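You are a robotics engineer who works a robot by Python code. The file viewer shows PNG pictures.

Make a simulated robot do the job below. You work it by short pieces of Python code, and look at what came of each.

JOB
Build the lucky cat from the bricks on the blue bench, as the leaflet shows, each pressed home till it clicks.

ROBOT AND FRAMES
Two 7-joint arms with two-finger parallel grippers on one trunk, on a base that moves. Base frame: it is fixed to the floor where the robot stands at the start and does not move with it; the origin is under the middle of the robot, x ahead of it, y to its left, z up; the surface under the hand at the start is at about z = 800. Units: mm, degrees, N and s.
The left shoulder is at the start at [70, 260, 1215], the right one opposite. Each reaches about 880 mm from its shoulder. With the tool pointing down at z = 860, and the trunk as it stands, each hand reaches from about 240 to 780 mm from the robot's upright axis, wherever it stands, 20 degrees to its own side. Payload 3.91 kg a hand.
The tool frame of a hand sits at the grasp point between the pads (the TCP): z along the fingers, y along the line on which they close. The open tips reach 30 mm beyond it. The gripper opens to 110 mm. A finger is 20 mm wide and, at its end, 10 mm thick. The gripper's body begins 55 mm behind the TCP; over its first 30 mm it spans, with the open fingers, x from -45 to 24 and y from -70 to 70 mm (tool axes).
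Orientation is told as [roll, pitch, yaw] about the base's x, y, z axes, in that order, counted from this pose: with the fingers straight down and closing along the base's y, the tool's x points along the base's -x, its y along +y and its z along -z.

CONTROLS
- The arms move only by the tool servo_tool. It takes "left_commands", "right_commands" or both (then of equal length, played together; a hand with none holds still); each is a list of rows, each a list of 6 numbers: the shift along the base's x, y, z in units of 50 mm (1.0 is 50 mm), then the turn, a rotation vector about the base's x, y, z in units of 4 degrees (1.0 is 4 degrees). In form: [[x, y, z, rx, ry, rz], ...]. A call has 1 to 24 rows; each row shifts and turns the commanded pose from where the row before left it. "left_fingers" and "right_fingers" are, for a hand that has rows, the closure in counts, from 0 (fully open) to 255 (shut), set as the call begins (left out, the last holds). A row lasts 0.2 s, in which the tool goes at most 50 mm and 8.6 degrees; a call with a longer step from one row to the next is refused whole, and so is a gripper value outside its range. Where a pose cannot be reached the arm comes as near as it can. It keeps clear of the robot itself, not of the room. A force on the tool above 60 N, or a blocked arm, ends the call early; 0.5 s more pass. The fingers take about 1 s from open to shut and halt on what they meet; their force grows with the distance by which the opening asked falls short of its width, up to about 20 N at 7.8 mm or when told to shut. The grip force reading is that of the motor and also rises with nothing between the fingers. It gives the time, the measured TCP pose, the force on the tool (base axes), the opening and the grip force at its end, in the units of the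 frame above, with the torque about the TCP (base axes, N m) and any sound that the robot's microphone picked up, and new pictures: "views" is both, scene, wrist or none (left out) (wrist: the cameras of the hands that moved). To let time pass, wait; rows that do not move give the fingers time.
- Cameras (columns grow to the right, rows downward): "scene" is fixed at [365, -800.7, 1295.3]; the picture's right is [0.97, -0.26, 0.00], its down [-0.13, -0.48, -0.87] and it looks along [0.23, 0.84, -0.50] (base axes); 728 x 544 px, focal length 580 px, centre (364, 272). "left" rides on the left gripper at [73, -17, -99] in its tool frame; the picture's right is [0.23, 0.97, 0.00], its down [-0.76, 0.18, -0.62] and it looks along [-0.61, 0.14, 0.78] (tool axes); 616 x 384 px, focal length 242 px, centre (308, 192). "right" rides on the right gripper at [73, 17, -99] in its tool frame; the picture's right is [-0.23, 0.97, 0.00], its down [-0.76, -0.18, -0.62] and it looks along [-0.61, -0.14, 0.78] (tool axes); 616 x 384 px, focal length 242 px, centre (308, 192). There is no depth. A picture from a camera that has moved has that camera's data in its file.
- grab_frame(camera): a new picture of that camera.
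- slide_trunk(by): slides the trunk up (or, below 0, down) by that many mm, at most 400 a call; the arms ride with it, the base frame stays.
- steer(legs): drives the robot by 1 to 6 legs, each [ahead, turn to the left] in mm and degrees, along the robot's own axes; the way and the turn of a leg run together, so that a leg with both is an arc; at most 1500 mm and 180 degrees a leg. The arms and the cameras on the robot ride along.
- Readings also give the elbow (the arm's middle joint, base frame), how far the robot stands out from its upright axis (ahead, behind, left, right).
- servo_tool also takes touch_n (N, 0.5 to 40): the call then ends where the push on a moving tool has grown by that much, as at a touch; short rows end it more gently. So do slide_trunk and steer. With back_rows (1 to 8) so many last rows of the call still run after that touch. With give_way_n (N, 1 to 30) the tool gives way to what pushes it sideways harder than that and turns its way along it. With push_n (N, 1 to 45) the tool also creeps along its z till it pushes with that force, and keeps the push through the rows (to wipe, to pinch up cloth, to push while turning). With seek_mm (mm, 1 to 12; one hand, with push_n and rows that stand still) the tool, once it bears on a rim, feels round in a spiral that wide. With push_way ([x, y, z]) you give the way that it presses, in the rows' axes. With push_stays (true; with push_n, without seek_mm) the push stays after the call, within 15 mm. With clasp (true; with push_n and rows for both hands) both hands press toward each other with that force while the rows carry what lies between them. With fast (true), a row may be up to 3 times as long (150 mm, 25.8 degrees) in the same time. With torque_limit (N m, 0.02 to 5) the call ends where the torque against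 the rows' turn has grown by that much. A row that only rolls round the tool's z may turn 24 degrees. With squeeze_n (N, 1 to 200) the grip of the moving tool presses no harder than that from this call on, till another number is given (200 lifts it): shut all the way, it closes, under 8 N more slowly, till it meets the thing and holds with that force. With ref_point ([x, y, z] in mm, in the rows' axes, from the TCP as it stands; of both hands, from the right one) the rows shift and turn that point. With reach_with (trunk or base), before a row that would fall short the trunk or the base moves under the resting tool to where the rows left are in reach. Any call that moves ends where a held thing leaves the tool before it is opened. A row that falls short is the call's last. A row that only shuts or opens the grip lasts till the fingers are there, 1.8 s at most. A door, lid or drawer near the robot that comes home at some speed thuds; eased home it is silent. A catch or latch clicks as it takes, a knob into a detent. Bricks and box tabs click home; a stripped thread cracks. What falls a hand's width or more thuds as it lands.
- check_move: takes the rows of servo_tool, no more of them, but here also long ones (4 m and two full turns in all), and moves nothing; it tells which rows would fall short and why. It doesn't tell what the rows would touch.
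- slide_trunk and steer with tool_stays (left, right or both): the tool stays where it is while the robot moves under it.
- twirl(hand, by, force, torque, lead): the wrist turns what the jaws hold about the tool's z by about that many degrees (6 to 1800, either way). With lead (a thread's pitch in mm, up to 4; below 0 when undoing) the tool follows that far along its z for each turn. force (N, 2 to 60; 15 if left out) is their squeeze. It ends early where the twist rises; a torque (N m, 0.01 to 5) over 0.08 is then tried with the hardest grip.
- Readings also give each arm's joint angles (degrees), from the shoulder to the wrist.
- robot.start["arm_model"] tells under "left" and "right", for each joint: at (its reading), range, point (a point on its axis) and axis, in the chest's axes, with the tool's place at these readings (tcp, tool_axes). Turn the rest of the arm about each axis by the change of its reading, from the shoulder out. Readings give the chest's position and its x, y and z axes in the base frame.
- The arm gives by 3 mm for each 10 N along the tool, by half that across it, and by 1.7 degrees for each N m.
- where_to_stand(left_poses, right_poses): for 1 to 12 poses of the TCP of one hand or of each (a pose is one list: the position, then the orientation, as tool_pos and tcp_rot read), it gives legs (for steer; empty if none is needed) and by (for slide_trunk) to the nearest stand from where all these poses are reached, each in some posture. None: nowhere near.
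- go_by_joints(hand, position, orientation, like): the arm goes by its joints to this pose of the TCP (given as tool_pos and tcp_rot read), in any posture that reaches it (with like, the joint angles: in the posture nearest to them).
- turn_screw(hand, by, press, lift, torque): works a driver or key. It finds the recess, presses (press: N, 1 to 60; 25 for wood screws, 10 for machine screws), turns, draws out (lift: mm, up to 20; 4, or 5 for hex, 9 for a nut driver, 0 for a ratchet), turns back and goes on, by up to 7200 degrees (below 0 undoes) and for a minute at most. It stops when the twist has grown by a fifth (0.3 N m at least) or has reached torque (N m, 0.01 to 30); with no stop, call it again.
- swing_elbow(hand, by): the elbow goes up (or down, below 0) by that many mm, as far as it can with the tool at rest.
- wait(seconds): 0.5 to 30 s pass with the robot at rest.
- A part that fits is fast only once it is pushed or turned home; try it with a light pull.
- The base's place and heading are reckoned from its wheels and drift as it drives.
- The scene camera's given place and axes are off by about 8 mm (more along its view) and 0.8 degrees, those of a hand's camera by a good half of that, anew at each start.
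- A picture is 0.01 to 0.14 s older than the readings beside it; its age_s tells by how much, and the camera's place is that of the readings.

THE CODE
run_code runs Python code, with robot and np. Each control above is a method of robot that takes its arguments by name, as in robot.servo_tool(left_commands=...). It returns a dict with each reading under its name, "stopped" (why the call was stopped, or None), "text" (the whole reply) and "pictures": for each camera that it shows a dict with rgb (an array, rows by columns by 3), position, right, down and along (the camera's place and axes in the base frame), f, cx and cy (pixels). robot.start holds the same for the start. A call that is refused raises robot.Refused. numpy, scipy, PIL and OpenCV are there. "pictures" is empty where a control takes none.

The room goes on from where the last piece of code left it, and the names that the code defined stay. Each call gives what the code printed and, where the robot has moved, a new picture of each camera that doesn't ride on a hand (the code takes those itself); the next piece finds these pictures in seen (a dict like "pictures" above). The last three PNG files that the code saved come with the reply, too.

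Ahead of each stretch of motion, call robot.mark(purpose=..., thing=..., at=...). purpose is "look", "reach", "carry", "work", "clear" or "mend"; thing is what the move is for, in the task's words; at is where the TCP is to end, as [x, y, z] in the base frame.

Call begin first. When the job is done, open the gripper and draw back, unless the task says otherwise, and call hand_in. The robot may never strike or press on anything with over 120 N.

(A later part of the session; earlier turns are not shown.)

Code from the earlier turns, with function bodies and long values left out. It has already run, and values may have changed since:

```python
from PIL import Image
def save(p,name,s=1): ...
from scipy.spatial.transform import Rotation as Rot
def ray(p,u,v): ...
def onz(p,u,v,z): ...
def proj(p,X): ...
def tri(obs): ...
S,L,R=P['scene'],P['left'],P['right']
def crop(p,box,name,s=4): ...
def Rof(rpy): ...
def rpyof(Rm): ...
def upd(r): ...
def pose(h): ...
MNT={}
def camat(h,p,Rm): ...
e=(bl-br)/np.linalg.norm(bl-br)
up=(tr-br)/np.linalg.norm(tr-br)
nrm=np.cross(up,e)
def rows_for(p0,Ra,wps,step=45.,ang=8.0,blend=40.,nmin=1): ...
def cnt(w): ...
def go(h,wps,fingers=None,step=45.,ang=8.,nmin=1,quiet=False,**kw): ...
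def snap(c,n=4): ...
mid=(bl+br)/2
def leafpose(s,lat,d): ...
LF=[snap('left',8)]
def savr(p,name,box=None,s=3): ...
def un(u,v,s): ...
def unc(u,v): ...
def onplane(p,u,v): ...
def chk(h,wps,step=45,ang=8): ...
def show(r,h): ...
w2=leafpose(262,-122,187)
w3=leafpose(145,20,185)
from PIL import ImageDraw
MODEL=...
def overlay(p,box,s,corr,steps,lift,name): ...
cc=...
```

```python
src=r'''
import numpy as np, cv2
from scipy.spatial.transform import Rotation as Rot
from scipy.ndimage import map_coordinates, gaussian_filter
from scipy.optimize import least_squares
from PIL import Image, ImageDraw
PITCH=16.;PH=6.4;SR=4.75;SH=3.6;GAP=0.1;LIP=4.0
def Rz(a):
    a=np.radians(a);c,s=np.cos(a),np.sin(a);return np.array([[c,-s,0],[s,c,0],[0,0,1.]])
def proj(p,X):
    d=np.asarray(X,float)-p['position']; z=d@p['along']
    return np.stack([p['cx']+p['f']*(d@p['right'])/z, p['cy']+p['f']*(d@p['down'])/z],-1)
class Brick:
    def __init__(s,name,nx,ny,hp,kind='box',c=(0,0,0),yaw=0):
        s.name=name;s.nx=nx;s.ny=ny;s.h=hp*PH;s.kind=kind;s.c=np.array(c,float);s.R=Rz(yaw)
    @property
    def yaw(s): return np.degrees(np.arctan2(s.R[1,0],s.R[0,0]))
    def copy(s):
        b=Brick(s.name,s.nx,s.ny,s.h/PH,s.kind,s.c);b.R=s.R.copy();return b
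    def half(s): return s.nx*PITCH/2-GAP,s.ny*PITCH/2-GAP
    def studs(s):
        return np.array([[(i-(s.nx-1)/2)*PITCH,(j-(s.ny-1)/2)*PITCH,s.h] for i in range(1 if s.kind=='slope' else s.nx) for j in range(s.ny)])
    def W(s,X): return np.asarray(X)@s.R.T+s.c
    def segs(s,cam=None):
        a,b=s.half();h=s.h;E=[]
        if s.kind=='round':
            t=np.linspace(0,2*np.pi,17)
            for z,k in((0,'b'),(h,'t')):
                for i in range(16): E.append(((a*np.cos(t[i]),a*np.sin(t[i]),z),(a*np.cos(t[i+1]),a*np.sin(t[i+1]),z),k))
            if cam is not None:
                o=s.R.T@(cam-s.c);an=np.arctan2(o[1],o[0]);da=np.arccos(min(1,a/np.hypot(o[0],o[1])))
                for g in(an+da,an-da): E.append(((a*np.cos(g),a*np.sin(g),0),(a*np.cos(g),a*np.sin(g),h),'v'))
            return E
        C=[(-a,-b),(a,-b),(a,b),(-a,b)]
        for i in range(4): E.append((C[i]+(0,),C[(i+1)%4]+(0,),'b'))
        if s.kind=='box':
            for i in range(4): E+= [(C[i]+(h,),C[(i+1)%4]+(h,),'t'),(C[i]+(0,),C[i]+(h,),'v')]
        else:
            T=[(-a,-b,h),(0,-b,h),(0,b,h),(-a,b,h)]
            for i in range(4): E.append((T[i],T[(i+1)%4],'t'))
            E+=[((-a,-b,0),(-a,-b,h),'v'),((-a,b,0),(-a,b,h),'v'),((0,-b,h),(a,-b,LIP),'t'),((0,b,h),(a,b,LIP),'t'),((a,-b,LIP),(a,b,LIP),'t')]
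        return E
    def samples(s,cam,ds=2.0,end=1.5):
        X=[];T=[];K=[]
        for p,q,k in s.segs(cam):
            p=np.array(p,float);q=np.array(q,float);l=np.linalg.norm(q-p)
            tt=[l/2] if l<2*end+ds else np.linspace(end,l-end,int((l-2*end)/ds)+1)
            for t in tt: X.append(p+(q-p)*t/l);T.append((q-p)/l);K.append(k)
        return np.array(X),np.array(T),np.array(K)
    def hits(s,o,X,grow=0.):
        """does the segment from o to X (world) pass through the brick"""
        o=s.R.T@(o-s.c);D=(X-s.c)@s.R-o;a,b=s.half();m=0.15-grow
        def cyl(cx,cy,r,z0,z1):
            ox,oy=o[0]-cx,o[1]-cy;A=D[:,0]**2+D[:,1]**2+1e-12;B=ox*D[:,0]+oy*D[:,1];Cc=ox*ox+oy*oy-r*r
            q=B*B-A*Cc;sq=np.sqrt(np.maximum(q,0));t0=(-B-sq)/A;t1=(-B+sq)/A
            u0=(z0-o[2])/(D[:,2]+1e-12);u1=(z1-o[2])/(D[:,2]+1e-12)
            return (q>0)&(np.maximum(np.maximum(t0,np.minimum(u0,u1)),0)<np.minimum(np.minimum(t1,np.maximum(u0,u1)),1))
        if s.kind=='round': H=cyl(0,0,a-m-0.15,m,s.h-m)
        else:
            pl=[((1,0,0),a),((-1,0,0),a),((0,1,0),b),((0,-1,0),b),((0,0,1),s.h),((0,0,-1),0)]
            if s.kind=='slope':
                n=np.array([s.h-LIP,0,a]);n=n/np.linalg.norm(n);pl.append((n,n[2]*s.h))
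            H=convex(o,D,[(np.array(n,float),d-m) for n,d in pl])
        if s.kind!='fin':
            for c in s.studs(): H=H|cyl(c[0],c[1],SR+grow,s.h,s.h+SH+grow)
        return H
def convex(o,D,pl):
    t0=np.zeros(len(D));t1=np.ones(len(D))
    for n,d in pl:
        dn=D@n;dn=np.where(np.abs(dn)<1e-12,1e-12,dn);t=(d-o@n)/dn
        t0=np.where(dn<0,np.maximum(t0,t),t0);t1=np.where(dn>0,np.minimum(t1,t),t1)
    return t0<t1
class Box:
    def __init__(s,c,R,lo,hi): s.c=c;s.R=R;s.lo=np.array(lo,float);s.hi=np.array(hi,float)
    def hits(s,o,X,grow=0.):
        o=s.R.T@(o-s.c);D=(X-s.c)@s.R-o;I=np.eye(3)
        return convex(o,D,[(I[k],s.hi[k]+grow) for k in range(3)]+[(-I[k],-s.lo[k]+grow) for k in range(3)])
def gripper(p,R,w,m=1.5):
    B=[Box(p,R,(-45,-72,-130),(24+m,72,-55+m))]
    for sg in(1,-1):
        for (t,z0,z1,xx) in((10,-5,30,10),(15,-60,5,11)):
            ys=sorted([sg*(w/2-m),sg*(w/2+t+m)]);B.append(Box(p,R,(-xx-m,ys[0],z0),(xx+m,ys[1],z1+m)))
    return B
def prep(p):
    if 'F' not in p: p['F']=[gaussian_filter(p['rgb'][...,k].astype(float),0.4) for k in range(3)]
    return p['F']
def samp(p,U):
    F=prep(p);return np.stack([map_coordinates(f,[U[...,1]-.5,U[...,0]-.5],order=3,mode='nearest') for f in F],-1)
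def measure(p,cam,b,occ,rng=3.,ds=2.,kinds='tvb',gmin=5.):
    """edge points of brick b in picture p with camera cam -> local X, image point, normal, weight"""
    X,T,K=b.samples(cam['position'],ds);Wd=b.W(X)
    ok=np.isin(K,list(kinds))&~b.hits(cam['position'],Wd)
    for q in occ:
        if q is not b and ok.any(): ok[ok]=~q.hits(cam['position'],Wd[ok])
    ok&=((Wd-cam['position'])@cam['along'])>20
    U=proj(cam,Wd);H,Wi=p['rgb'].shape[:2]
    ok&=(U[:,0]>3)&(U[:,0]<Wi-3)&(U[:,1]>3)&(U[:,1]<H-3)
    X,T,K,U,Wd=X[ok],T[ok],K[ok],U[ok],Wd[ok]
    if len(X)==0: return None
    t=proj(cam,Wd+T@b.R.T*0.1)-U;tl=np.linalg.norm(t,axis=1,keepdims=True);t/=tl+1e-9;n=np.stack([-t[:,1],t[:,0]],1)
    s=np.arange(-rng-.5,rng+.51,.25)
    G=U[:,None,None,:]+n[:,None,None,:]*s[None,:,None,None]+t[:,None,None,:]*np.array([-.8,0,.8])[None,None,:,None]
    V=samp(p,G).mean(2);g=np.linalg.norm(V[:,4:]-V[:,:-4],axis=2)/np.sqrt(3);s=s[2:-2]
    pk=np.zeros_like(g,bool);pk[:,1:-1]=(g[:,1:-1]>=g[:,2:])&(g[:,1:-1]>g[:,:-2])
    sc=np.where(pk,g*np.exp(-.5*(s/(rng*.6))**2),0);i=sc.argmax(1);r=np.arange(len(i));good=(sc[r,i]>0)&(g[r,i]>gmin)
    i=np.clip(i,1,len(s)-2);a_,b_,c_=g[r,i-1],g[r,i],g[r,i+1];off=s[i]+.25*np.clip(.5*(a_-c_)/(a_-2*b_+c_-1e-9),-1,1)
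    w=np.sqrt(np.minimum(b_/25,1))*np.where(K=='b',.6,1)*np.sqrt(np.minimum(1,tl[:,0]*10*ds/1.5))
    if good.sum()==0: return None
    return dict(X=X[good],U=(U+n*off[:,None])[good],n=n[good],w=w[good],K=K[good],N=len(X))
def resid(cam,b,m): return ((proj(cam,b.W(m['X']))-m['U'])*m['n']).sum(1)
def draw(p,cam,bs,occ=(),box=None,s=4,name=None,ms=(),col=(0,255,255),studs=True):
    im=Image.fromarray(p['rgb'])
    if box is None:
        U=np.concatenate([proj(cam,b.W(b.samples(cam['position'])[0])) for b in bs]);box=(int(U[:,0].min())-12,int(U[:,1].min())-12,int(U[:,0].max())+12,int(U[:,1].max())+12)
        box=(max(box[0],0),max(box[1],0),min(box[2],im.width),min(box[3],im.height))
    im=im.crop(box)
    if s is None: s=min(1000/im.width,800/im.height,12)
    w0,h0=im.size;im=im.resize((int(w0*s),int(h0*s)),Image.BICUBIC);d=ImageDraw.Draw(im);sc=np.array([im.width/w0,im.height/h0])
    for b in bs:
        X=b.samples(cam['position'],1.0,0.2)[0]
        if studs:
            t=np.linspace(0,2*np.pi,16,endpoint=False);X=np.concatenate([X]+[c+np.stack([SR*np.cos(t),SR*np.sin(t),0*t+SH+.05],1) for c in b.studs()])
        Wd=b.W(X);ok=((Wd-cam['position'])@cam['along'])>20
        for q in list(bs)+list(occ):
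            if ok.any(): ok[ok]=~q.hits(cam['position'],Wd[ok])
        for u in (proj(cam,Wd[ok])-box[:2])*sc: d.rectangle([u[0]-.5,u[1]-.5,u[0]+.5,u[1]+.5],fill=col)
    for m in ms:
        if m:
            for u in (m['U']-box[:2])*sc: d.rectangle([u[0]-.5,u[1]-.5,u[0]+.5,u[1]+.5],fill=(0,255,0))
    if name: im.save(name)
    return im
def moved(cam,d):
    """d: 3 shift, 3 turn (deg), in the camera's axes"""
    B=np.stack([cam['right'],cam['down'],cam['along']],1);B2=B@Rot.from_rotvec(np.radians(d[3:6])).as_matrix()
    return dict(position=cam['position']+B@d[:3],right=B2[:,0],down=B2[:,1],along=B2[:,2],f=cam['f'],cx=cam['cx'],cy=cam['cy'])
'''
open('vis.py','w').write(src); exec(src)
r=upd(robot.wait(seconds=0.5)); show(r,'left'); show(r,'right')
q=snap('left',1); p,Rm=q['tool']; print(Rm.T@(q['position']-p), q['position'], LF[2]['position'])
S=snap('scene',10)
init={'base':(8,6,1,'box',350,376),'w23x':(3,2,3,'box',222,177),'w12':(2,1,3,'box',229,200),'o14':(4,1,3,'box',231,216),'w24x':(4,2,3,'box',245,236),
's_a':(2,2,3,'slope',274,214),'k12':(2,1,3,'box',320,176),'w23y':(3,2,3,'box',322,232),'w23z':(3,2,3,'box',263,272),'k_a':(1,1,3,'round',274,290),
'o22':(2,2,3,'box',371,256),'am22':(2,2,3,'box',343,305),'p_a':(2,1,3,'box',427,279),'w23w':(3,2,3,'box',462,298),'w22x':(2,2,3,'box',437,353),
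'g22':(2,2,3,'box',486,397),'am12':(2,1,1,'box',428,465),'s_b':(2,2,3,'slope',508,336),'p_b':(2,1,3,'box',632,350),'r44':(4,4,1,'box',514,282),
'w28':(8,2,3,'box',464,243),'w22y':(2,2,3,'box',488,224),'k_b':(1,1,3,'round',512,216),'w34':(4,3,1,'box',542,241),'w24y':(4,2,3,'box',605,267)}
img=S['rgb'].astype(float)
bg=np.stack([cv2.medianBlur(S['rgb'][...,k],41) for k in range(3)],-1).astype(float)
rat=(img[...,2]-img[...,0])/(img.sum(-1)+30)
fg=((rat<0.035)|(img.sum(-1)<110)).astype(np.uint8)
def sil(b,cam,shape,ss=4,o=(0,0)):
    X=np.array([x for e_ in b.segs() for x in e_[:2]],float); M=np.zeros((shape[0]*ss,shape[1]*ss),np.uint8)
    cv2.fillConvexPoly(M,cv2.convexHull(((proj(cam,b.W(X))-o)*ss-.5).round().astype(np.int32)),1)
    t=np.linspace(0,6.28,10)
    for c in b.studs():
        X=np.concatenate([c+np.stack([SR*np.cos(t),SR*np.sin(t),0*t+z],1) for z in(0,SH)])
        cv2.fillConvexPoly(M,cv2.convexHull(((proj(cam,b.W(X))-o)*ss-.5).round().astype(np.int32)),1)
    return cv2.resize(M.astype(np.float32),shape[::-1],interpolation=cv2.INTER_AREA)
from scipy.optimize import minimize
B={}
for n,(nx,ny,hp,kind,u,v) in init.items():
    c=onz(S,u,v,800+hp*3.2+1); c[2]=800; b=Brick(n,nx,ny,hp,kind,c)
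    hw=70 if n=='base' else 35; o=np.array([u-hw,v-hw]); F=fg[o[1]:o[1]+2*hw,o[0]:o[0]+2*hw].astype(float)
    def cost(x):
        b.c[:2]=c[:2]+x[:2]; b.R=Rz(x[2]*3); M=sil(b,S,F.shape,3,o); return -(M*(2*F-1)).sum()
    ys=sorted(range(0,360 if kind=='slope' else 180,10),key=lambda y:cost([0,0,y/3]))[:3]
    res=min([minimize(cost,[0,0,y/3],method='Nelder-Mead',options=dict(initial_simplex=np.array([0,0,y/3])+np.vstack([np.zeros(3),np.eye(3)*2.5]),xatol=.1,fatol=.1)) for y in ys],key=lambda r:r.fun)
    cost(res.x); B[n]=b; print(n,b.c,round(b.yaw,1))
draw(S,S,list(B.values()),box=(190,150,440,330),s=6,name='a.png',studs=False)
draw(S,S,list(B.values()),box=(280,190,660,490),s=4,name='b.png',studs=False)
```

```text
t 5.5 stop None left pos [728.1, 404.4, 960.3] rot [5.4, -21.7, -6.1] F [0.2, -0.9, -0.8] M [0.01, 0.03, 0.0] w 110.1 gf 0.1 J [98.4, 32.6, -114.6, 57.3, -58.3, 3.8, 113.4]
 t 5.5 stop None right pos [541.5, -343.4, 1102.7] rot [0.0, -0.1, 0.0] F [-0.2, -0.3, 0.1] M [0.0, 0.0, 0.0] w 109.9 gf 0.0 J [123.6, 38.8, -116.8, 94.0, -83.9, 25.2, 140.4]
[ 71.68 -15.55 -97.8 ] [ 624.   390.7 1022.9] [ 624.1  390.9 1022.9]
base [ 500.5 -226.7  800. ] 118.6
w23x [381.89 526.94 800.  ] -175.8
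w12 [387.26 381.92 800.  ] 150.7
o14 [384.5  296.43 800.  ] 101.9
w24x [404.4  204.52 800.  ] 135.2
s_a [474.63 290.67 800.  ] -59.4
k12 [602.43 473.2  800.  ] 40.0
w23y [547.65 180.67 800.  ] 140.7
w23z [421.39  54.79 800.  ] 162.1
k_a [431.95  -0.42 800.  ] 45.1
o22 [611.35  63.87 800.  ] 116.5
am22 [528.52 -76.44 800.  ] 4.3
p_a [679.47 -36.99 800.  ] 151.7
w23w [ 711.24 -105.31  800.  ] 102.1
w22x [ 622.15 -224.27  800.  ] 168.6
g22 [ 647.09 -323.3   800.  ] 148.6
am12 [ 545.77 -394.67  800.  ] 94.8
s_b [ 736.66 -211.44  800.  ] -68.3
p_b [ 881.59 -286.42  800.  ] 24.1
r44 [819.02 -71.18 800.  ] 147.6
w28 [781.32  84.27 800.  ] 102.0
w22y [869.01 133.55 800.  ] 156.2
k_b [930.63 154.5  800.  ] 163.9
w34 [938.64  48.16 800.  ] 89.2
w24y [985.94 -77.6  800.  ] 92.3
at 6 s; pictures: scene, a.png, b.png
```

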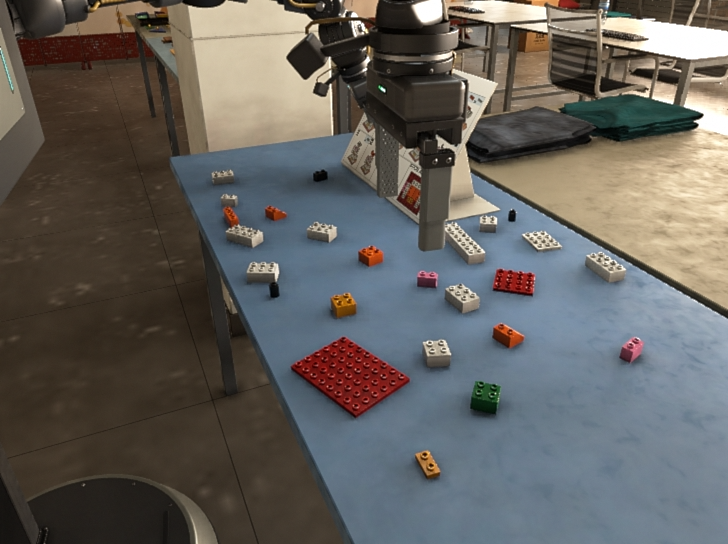

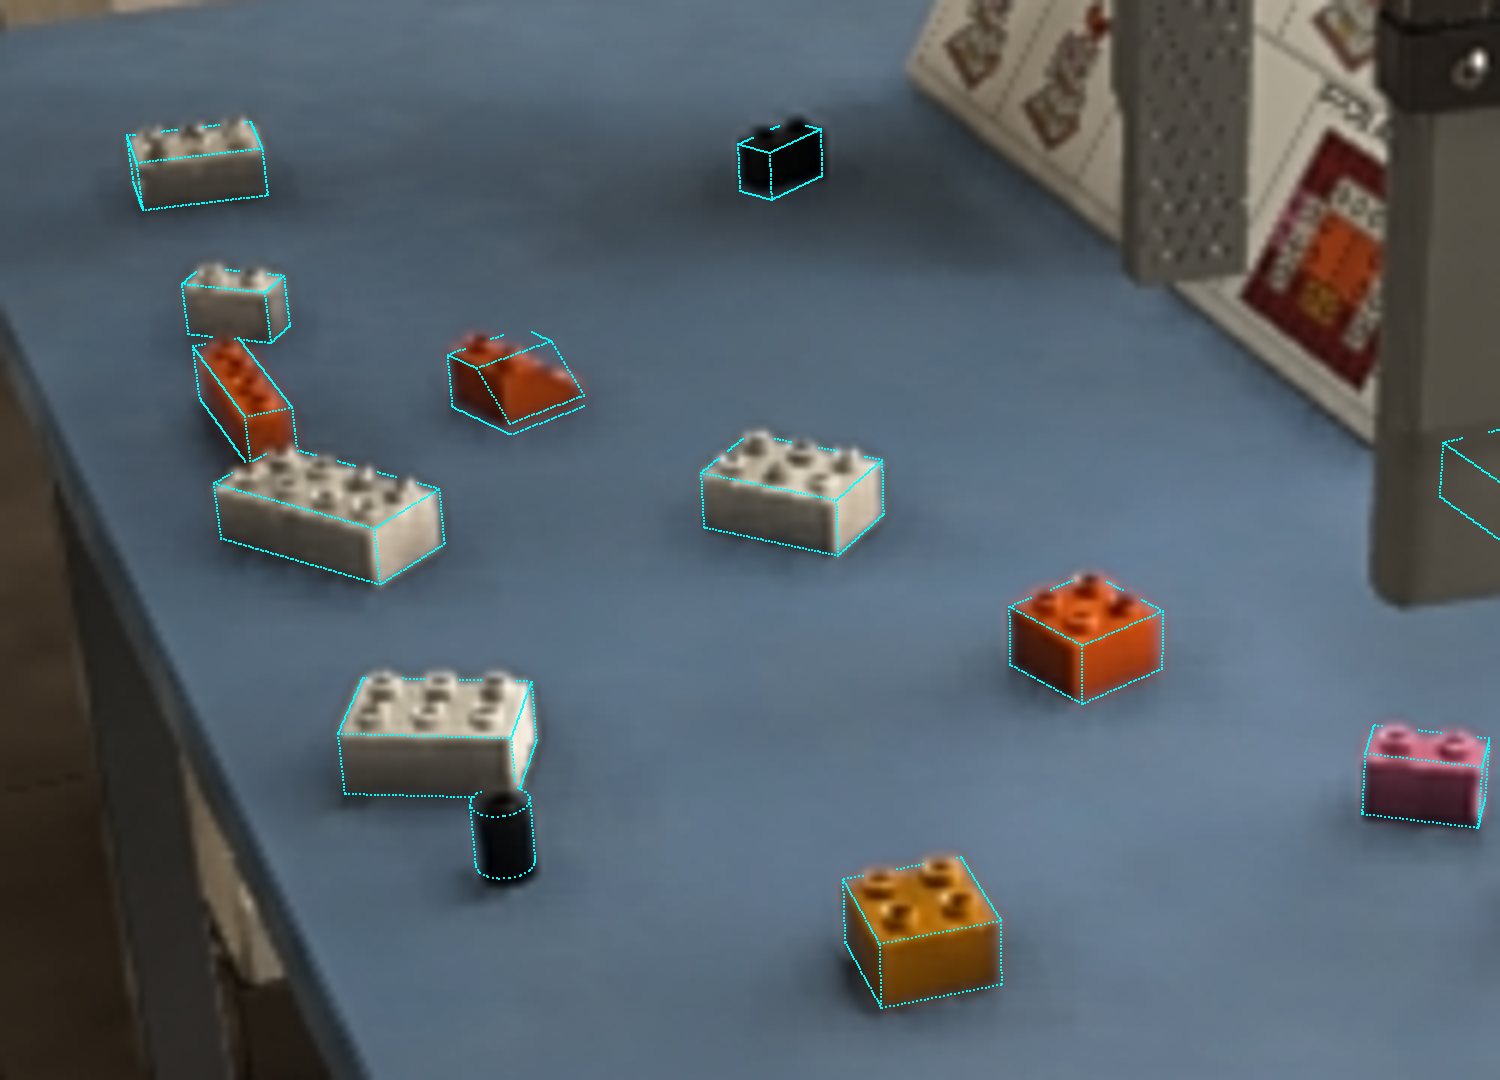

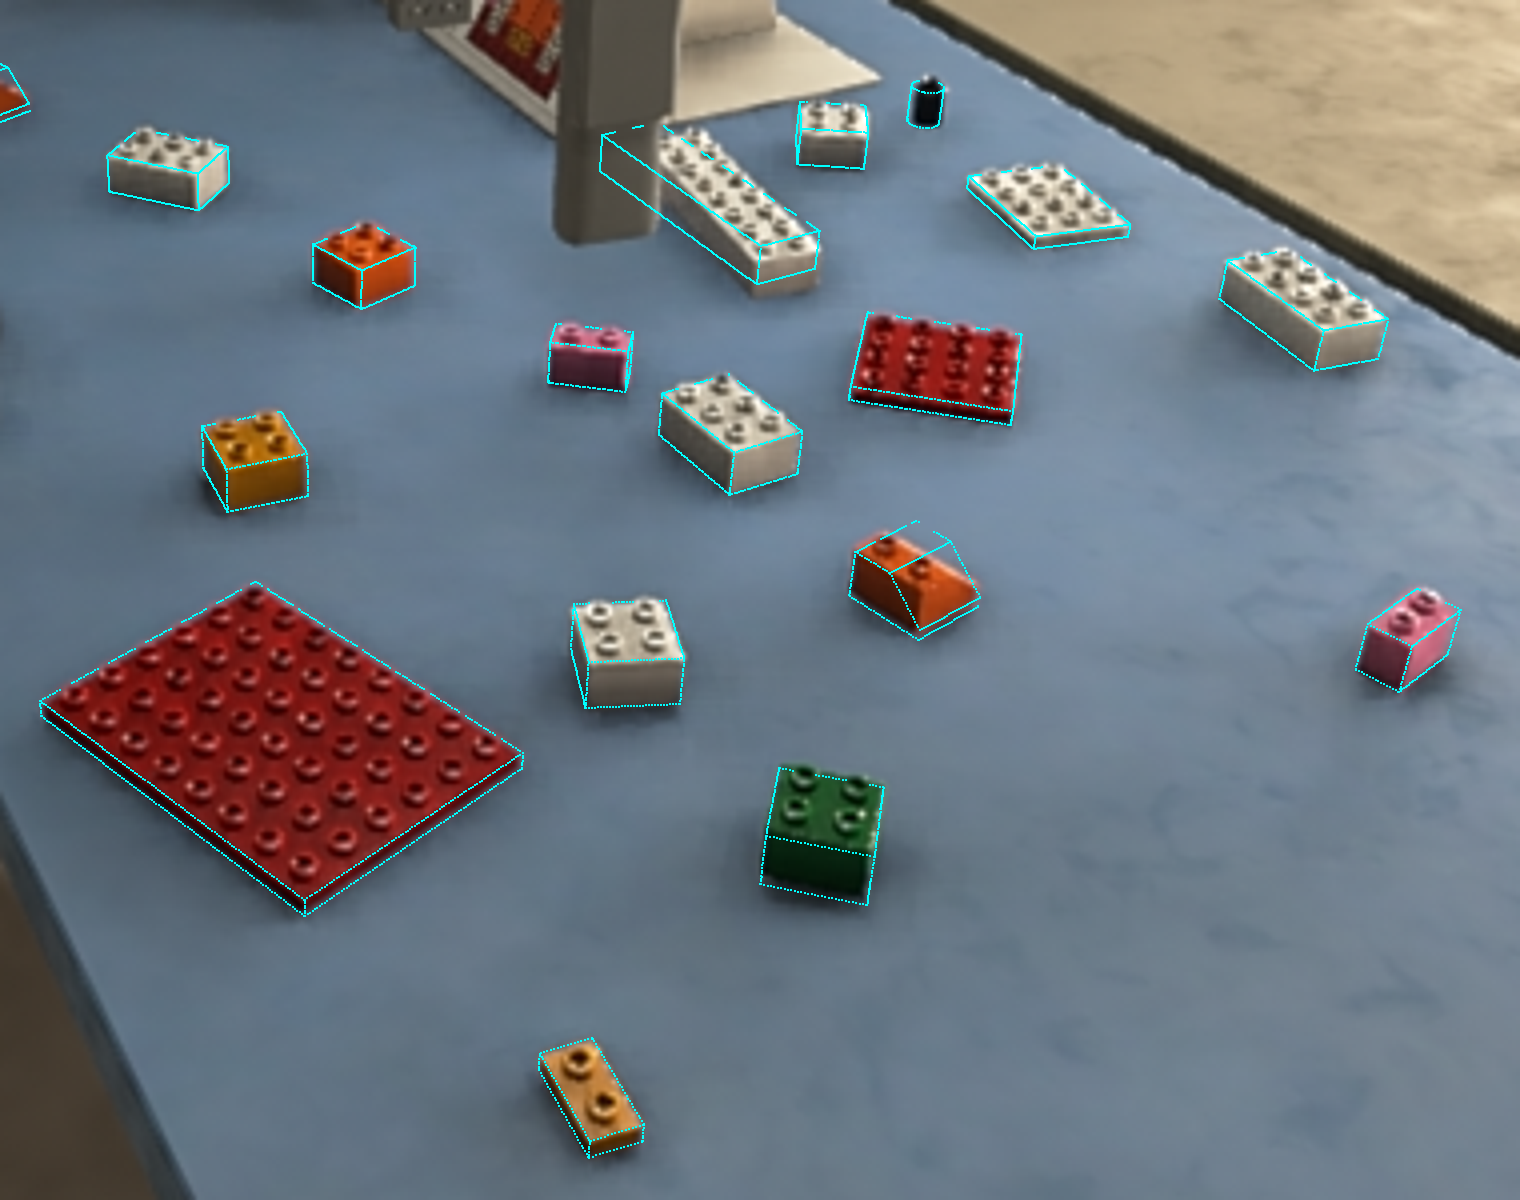

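```python
src2=r'''
def fgmask(p,thr=0.035):
    img=p['rgb'].astype(float);rat=(img[...,2]-img[...,0])/(img.sum(-1)+30)
    return ((rat<thr)|(img.sum(-1)<110)).astype(np.float32)
def coarse(p,cam,b,occ,R_=16):
    u=proj(cam,b.c+[0,0,b.h/2]);H,W_=p['rgb'].shape[:2]
    if (b.c-cam['position'])@cam['along']<30 or not(0<u[0]<W_ and 0<u[1]<H): return None
    X=b.W(b.samples(cam['position'],6)[0]);hid=np.zeros(len(X),bool)
    for q in occ: hid|=q.hits(cam['position'],X)
    if hid.mean()>0.05: return None
    M=sil(b,cam,(H,W_),2);D=cv2.dilate(M,np.ones((7,7),np.uint8));T=2*M-D
    ys,xs=np.nonzero(D);y0,y1,x0,x1=ys.min(),ys.max()+1,xs.min(),xs.max()+1
    F=np.pad(2*fgmask(p)-1,R_)[y0:y1+2*R_,x0:x1+2*R_]
    C=cv2.matchTemplate(F.astype(np.float32),T[y0:y1,x0:x1].astype(np.float32),cv2.TM_CCORR)
    j,i=np.unravel_index(C.argmax(),C.shape)
    return u+[i-R_,j-R_],C.max()/np.abs(T).sum()
'''
exec(src2)
B['s_a'].R=Rz(30.6);B['s_b'].R=Rz(21.7);B['w28'].R=Rz(93);B['w28'].c=np.array([790,66,800.])
L['tool']=(np.array(robot.start['left_tool_pos']),Rof(robot.start['left_tcp_rot']));R['tool']=(np.array(robot.start['right_tool_pos']),Rof(robot.start['right_tcp_rot']))
S['cam']='scene';L['cam']='left';R['cam']='right'
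for q in LF: q['cam']='left'
for q in [L,R]+LF: q['occ']=gripper(*q['tool'],110,4)
S['occ']=gripper(*R['tool'],110,8)
leafbox=Box(mid-13*nrm,np.stack([e,up,nrm],1),(-215,-5,-5),(215,330,0))
for q in LF: q['occ'].append(leafbox)
views=[S,L,R,LF[0],LF[1]]
obs=[]
for vi,q in enumerate(views):
    for n,b in B.items():
        m=coarse(q,q,b,q['occ'])
        if m is not None and m[1]>0.6: obs.append((vi,n,m[0]))
        if m is not None and vi: print(vi,n,m[0]-proj(q,b.c+[0,0,b.h/2]),round(m[1],2))
names=list(B); CI={'scene':0,'left':1,'right':2}
def f(x):
    r=[x[:6]/[6,6,10,.6,.6,.6],x[6:12]/[3,3,3,.4,.4,.4],x[12:18]/[3,3,3,.4,.4,.4],[(x[18]-800)/10]]
    cams=[moved(q,x[6*CI[q['cam']]:][:6]) for q in views]
    for vi,n,u in obs:
        k=names.index(n); r.append((proj(cams[vi],[x[19+2*k],x[20+2*k],x[18]+B[n].h/2])-u)/0.7)
    r.append((x[19:]-x0[19:])/50)
    return np.concatenate(r)
x0=np.concatenate([np.zeros(18),[800]]+[B[n].c[:2] for n in names])
res=least_squares(f,x0,loss='soft_l1');x=res.x
print(x[:19],np.abs(res.fun[19:]).max())
CAL={c:x[6*i:6*i+6].copy() for c,i in CI.items()};ZT=x[18]
for k,n in enumerate(names): B[n].c=np.array([x[19+2*k],x[20+2*k],ZT])
draw(L,moved(L,CAL['left']),list(B.values()),L['occ'],box=(0,0,616,260),s=2.5,name='a.png')
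draw(R,moved(R,CAL['right']),list(B.values()),R['occ'],box=(230,0,616,260),s=4,name='b.png')
```

```text
1 k12 [-5. 16.] 0.69
1 w23y [ 4. 16.] 0.73
1 o22 [ 1. 16.] 0.92
1 p_a [-1. 12.] 0.95
1 w23w [ 1. 12.] 0.92
2 base [-1.  7.] 0.99
2 o22 [-5.  7.] 0.95
2 am22 [-3.  9.] 0.95
2 p_a [-4.  4.] 0.94
2 g22 [1. 3.] 0.58
2 am12 [0. 5.] 0.75
3 w24y [0. 9.] 0.95
4 w34 [ 0. 12.] 0.86
4 w24y [-1.  9.] 0.94
[  4.86  -0.57   0.26   0.13   0.34   0.46   0.42  -3.9    0.76   0.38   0.06   0.06   0.15   0.71  -1.1   -0.05   0.02   0.41 800.8 ] 3.3153863766237435
at 6 s; pictures: a.png, b.png
```

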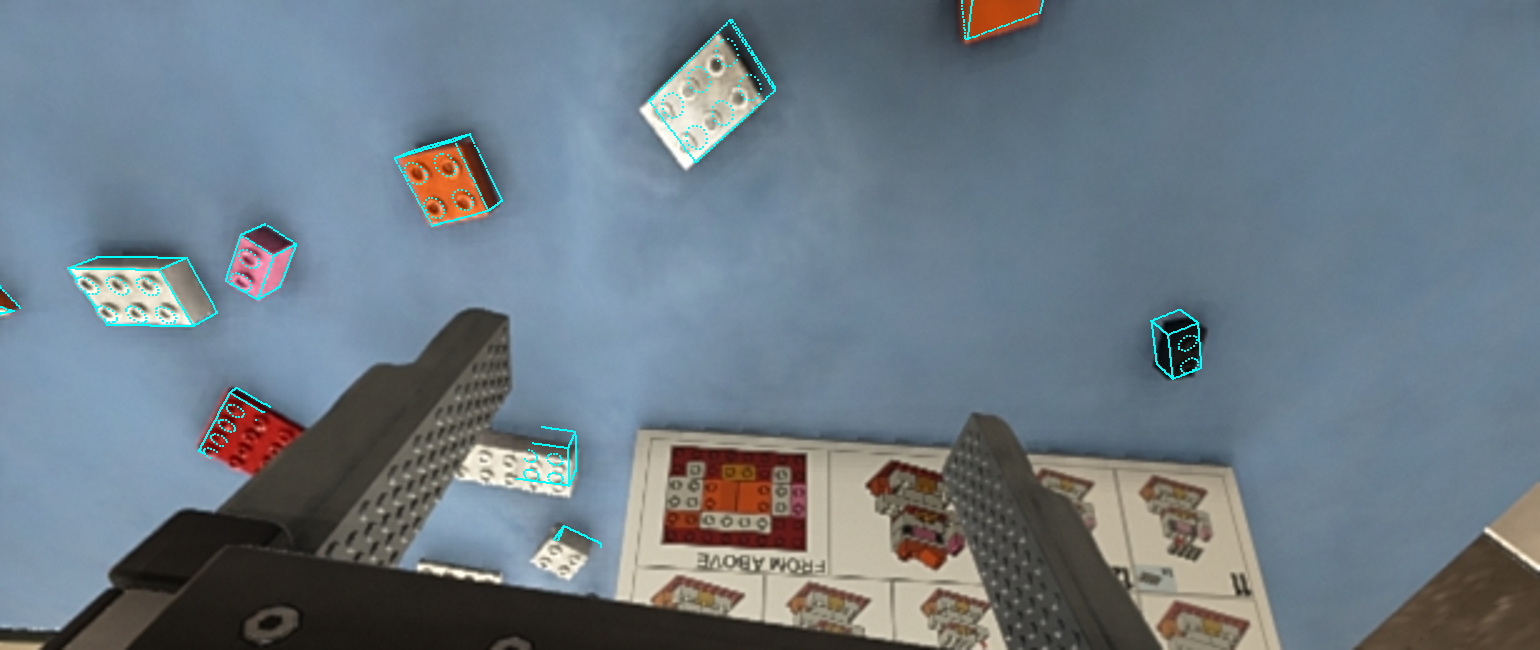

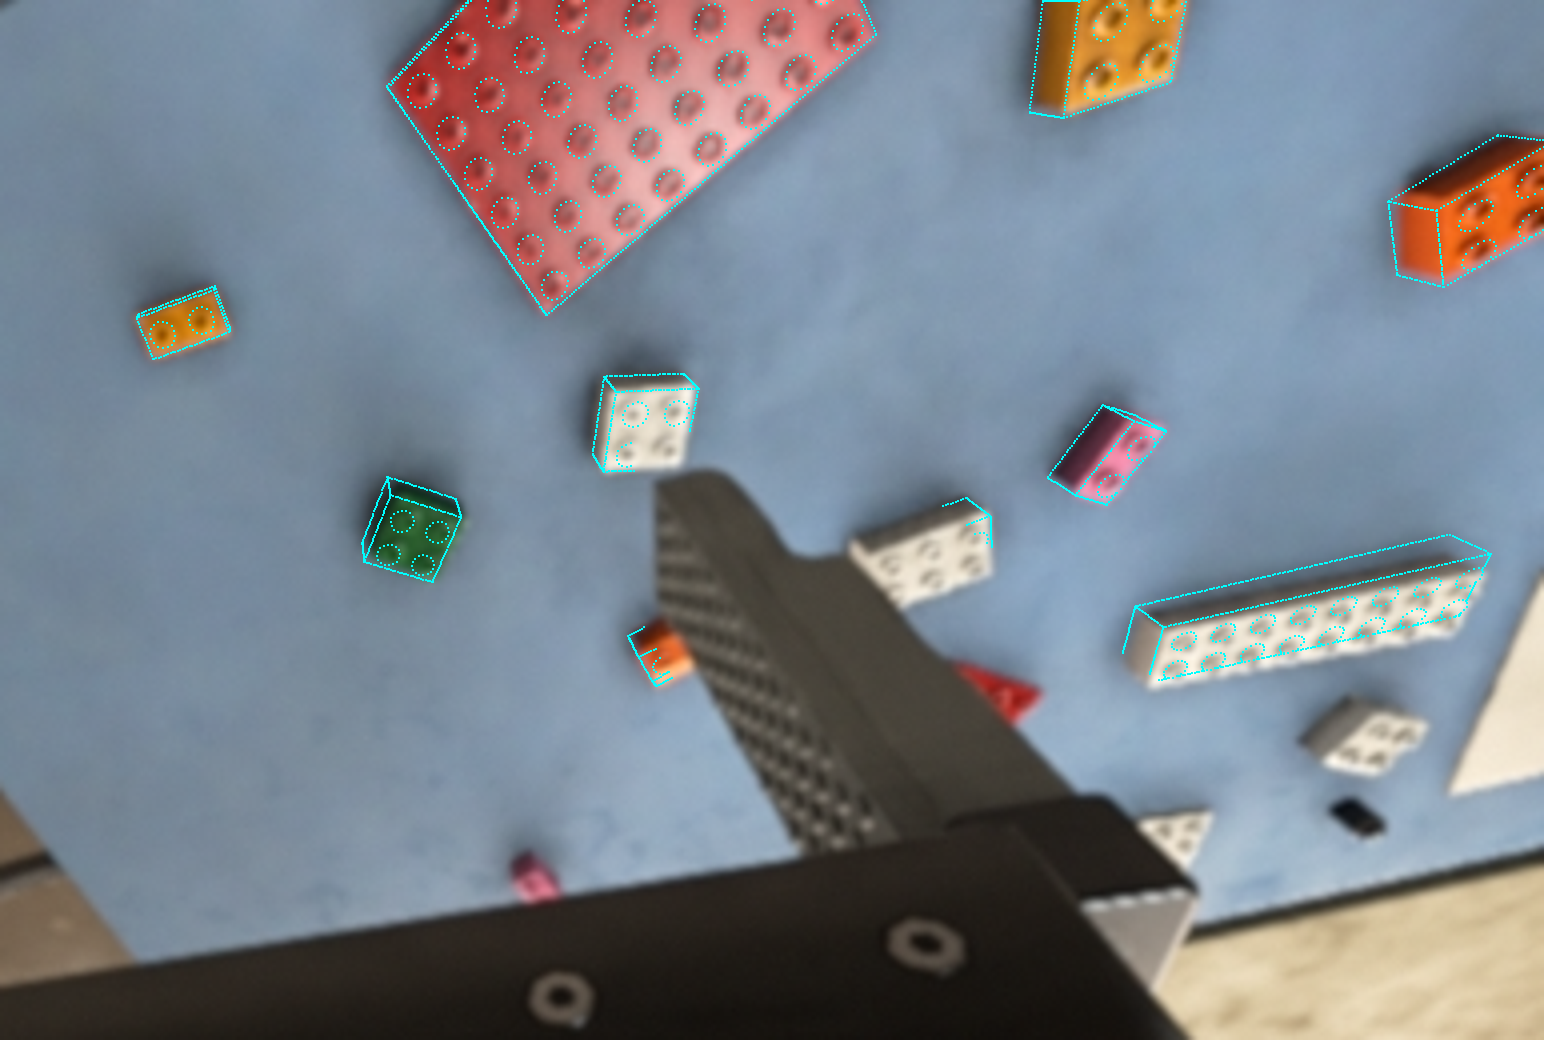

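```python
src3=r'''
def camof(q):
    c=moved(q,CAL[q['cam']])
    return moved(c,q['d']) if 'd' in q else c
def bundle(views,B,rng=2.5,iters=3,verbose=True):
    global ZT
    names=list(B);nb=len(names);nv=len(views)
    for it in range(iters):
        obs=[]
        for vi,q in enumerate(views):
            cam=camof(q)
            for k,n in enumerate(names):
                if n in q.get('skip',()): continue
                near=[o for o in B.values() if o is not B[n] and np.linalg.norm(o.c-B[n].c)<130]
                m=measure(q,cam,B[n],list(q['occ'])+near,rng if it==0 else 1.8,3.)
                if m and len(m['X'])>8: obs.append((vi,k,m))
        x0=np.concatenate([CAL['scene'],CAL['left'],CAL['right'],[ZT]]+[[*B[n].c[:2],B[n].yaw] for n in names]+[q.get('d',np.zeros(6)) for q in views])
        def f(x):
            r=[x[:6]/[6,6,10,.6,.6,.6],x[6:12]/[3,3,3,.4,.4,.4],x[12:18]/[3,3,3,.4,.4,.4],[(x[18]-800)/10],(x[19:19+3*nb]-x0[19:19+3*nb])/20]
            D=x[19+3*nb:].reshape(-1,6);r.append((D/[.7,.7,.7,.08,.08,.08]).ravel())
            cams=[moved(moved(q,x[6*CI[q['cam']]:][:6]),D[i]) for i,q in enumerate(views)]
            for vi,k,m in obs:
                Wd=m['X']@Rz(x[21+3*k]).T+[x[19+3*k],x[20+3*k],x[18]]
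                e_=((proj(cams[vi],Wd)-m['U'])*m['n']).sum(1)/.3
                r.append(np.sign(e_)*np.sqrt(np.log1p(e_*e_))*m['w']*.4)
            return np.concatenate(r)
        x=least_squares(f,x0,max_nfev=8).x
        for c,i in CI.items(): CAL[c]=x[6*i:6*i+6].copy()
        ZT=x[18]
        for k,n in enumerate(names): B[n].c=np.array([x[19+3*k],x[20+3*k],ZT]);B[n].R=Rz(x[21+3*k])
        for i,q in enumerate(views): q['d']=x[19+3*nb+6*i:][:6]
        if verbose: print(CAL,ZT,[round(float(np.median(np.abs(np.concatenate([resid(camof(q),B[names[k]],m) for vi,k,m in obs if vi==i]+[[0]])))),2) for i,q in enumerate(views)])
'''
exec(src3)
for q in [L,R]+LF: q['occ']=gripper(*q['tool'],110,2)+([leafbox] if q is not L and q is not R else [])
for n in ['w23y','w28','k12']:
    q=L if n!='w28' else R
    m=coarse(q,camof(q),B[n],[]); X=onz(camof(q),*m[0],ZT+9.6); print(n,B[n].c,X); B[n].c[:2]=X[:2]
B['k12'].R=Rz(15)
bundle(views,B,3,4)
for n,b in B.items(): print(n,b.c,round(b.yaw,1))
draw(L,camof(L),list(B.values()),L['occ'],box=(0,0,616,260),s=2.5,name='a.png')
draw(S,camof(S),list(B.values()),box=(190,150,660,490),s=3.3,name='b.png',studs=False)
for uv in [(171,157),(350,544),(44,138),(22,20),(0,203),(40,544),(0,452),(217,544),(120,475)]:
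    c=camof(S);d=ray(c,*uv); print(uv,onz(c,*uv,800),[c['position']+d*(y-c['position'][1])/d[1] for y in(-100,0,100,180)])
```

```text
w23y [556.88 187.44 800.8 ] [561.86 183.55 810.4 ]
w28 [790.   66.  800.8] [799.48  69.21 810.4 ]
k12 [619.69 478.14 800.8 ] [622.21 481.67 810.4 ]
{'scene': array([ 9.84,  0.41, -2.73,  0.11,  0.13,  0.65]), 'left': array([ 0.66, -3.39, -1.31,  0.29,  0.31,  0.12]), 'right': array([ 0.53,  1.01, -0.58, -0.23, -0.11,  0.29])} 797.6204284886744 [0.31, 0.24, 0.38, 0.22, 0.26]
{'scene': array([11.09,  0.23, -2.15,  0.12,  0.08,  0.66]), 'left': array([ 0.8 , -3.05, -1.45,  0.27,  0.28,  0.13]), 'right': array([ 0.95,  1.18, -0.54, -0.28, -0.14,  0.35])} 797.9245055747181 [0.24, 0.21, 0.32, 0.14, 0.17]
{'scene': array([11.2 ,  0.36, -2.07,  0.13,  0.08,  0.66]), 'left': array([ 0.91, -2.88, -1.38,  0.27,  0.29,  0.12]), 'right': array([ 0.72,  0.9 , -0.59, -0.34, -0.12,  0.39])} 797.9140799676153 [0.24, 0.21, 0.3, 0.14, 0.17]
{'scene': array([11.22,  0.42, -2.03,  0.13,  0.09,  0.65]), 'left': array([ 0.99, -2.78, -1.33,  0.26,  0.3 ,  0.13]), 'right': array([ 0.66,  0.8 , -0.58, -0.35, -0.1 ,  0.4 ])} 797.8753229052435 [0.24, 0.21, 0.3, 0.14, 0.17]
base [ 512.07 -226.37  797.88] 117.8
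w23x [398.98 542.53 797.88] -175.5
w12 [402.12 395.38 797.88] 154.4
o14 [383.25 304.04 797.88] 101.0
w24x [417.29 213.42 797.88] 134.3
s_a [490.81 306.17 797.88] 26.8
k12 [622.77 489.34 797.88] 28.5
w23y [562.02 185.63 797.88] 140.0
w23z [434.1   61.91 797.88] 161.6
k_a [444.51   1.17 797.88] 41.4
o22 [625.66  66.51 797.88] 111.2
am22 [541.41 -74.56 797.88] 3.6
p_a [692.09 -39.29 797.88] 153.0
w23w [ 723.64 -106.57  797.88] 102.2
w22x [ 633.56 -226.    797.88] 170.6
g22 [ 658.81 -323.24  797.88] 146.5
am12 [ 555.94 -396.6   797.88] 93.3
s_b [ 749.37 -212.37  797.88] 20.0
p_b [ 891.53 -292.04  797.88] 27.0
r44 [831.09 -75.29 797.88] 147.6
w28 [801.36  69.23 797.88] 90.1
w22y [884.61 130.9  797.88] 152.9
k_b [949.41 153.   797.88] 164.2
w34 [951.83  43.62 797.88] 88.0
w24y [996.95 -84.34 797.88] 92.2
(171, 157) [275.73 767.19 800.  ] [array([ 330.72, -100.  , 1073.46]), array([ 324.38,    0.  , 1041.92]), array([ 318.04,  100.  , 1010.39]), array([312.96, 180.  , 985.16])]
(350, 544) [ 451.54 -465.02  800.  ] [array([ 533.08, -100.  ,  268.41]), array([555.42,   0.  , 122.78]), array([577.76, 100.  , -22.85]), array([ 595.64,  180.  , -139.35])]
(44, 138) [ -85.66 1057.73  800.  ] [array([ 200.85, -100.  , 1108.15]), array([ 176.1 ,    0.  , 1081.53]), array([ 151.35,  100.  , 1054.92]), array([ 131.56,  180.  , 1033.62])]
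(22, 20) [-830.9  4394.16  800.  ] [array([ 211.76, -100.  , 1228.65]), array([ 188.56,    0.  , 1219.12]), array([ 165.36,  100.  , 1209.58]), array([ 146.8 ,  180.  , 1201.95])]
(0, 203) [-84.52 551.97 800.  ] [array([ 136.39, -100.  , 1038.18]), array([ 102.51,    0.  , 1001.65]), array([ 68.62, 100.  , 965.12]), array([ 41.52, 180.  , 935.89])]
(40, 544) [ 167.85 -384.21  800.  ] [array([  27.82, -100.  ,  465.48]), array([-21.45,   0.  , 347.78]), array([-70.72, 100.  , 230.07]), array([-110.13,  180.  ,  135.91])]
(0, 452) [ 101.35 -246.28  800.  ] [array([  29.65, -100.  ,  670.28]), array([-19.36,   0.  , 581.61]), array([-68.37, 100.  , 492.93]), array([-107.58,  180.  ,  421.99])]
(217, 544) [ 330.21 -430.46  800.  ] [array([ 290.35, -100.  ,  363.09]), array([278.29,   0.  , 230.87]), array([266.23, 100.  ,  98.66]), array([256.58, 180.  ,  -7.11])]
(120, 475) [ 234.41 -318.    800.  ] [array([ 171.35, -100.  ,  578.25]), array([142.42,  -0.  , 476.53]), array([113.49, 100.  , 374.81]), array([ 90.35, 180.  , 293.44])]
at 6 s; pictures: a.png, b.png
```

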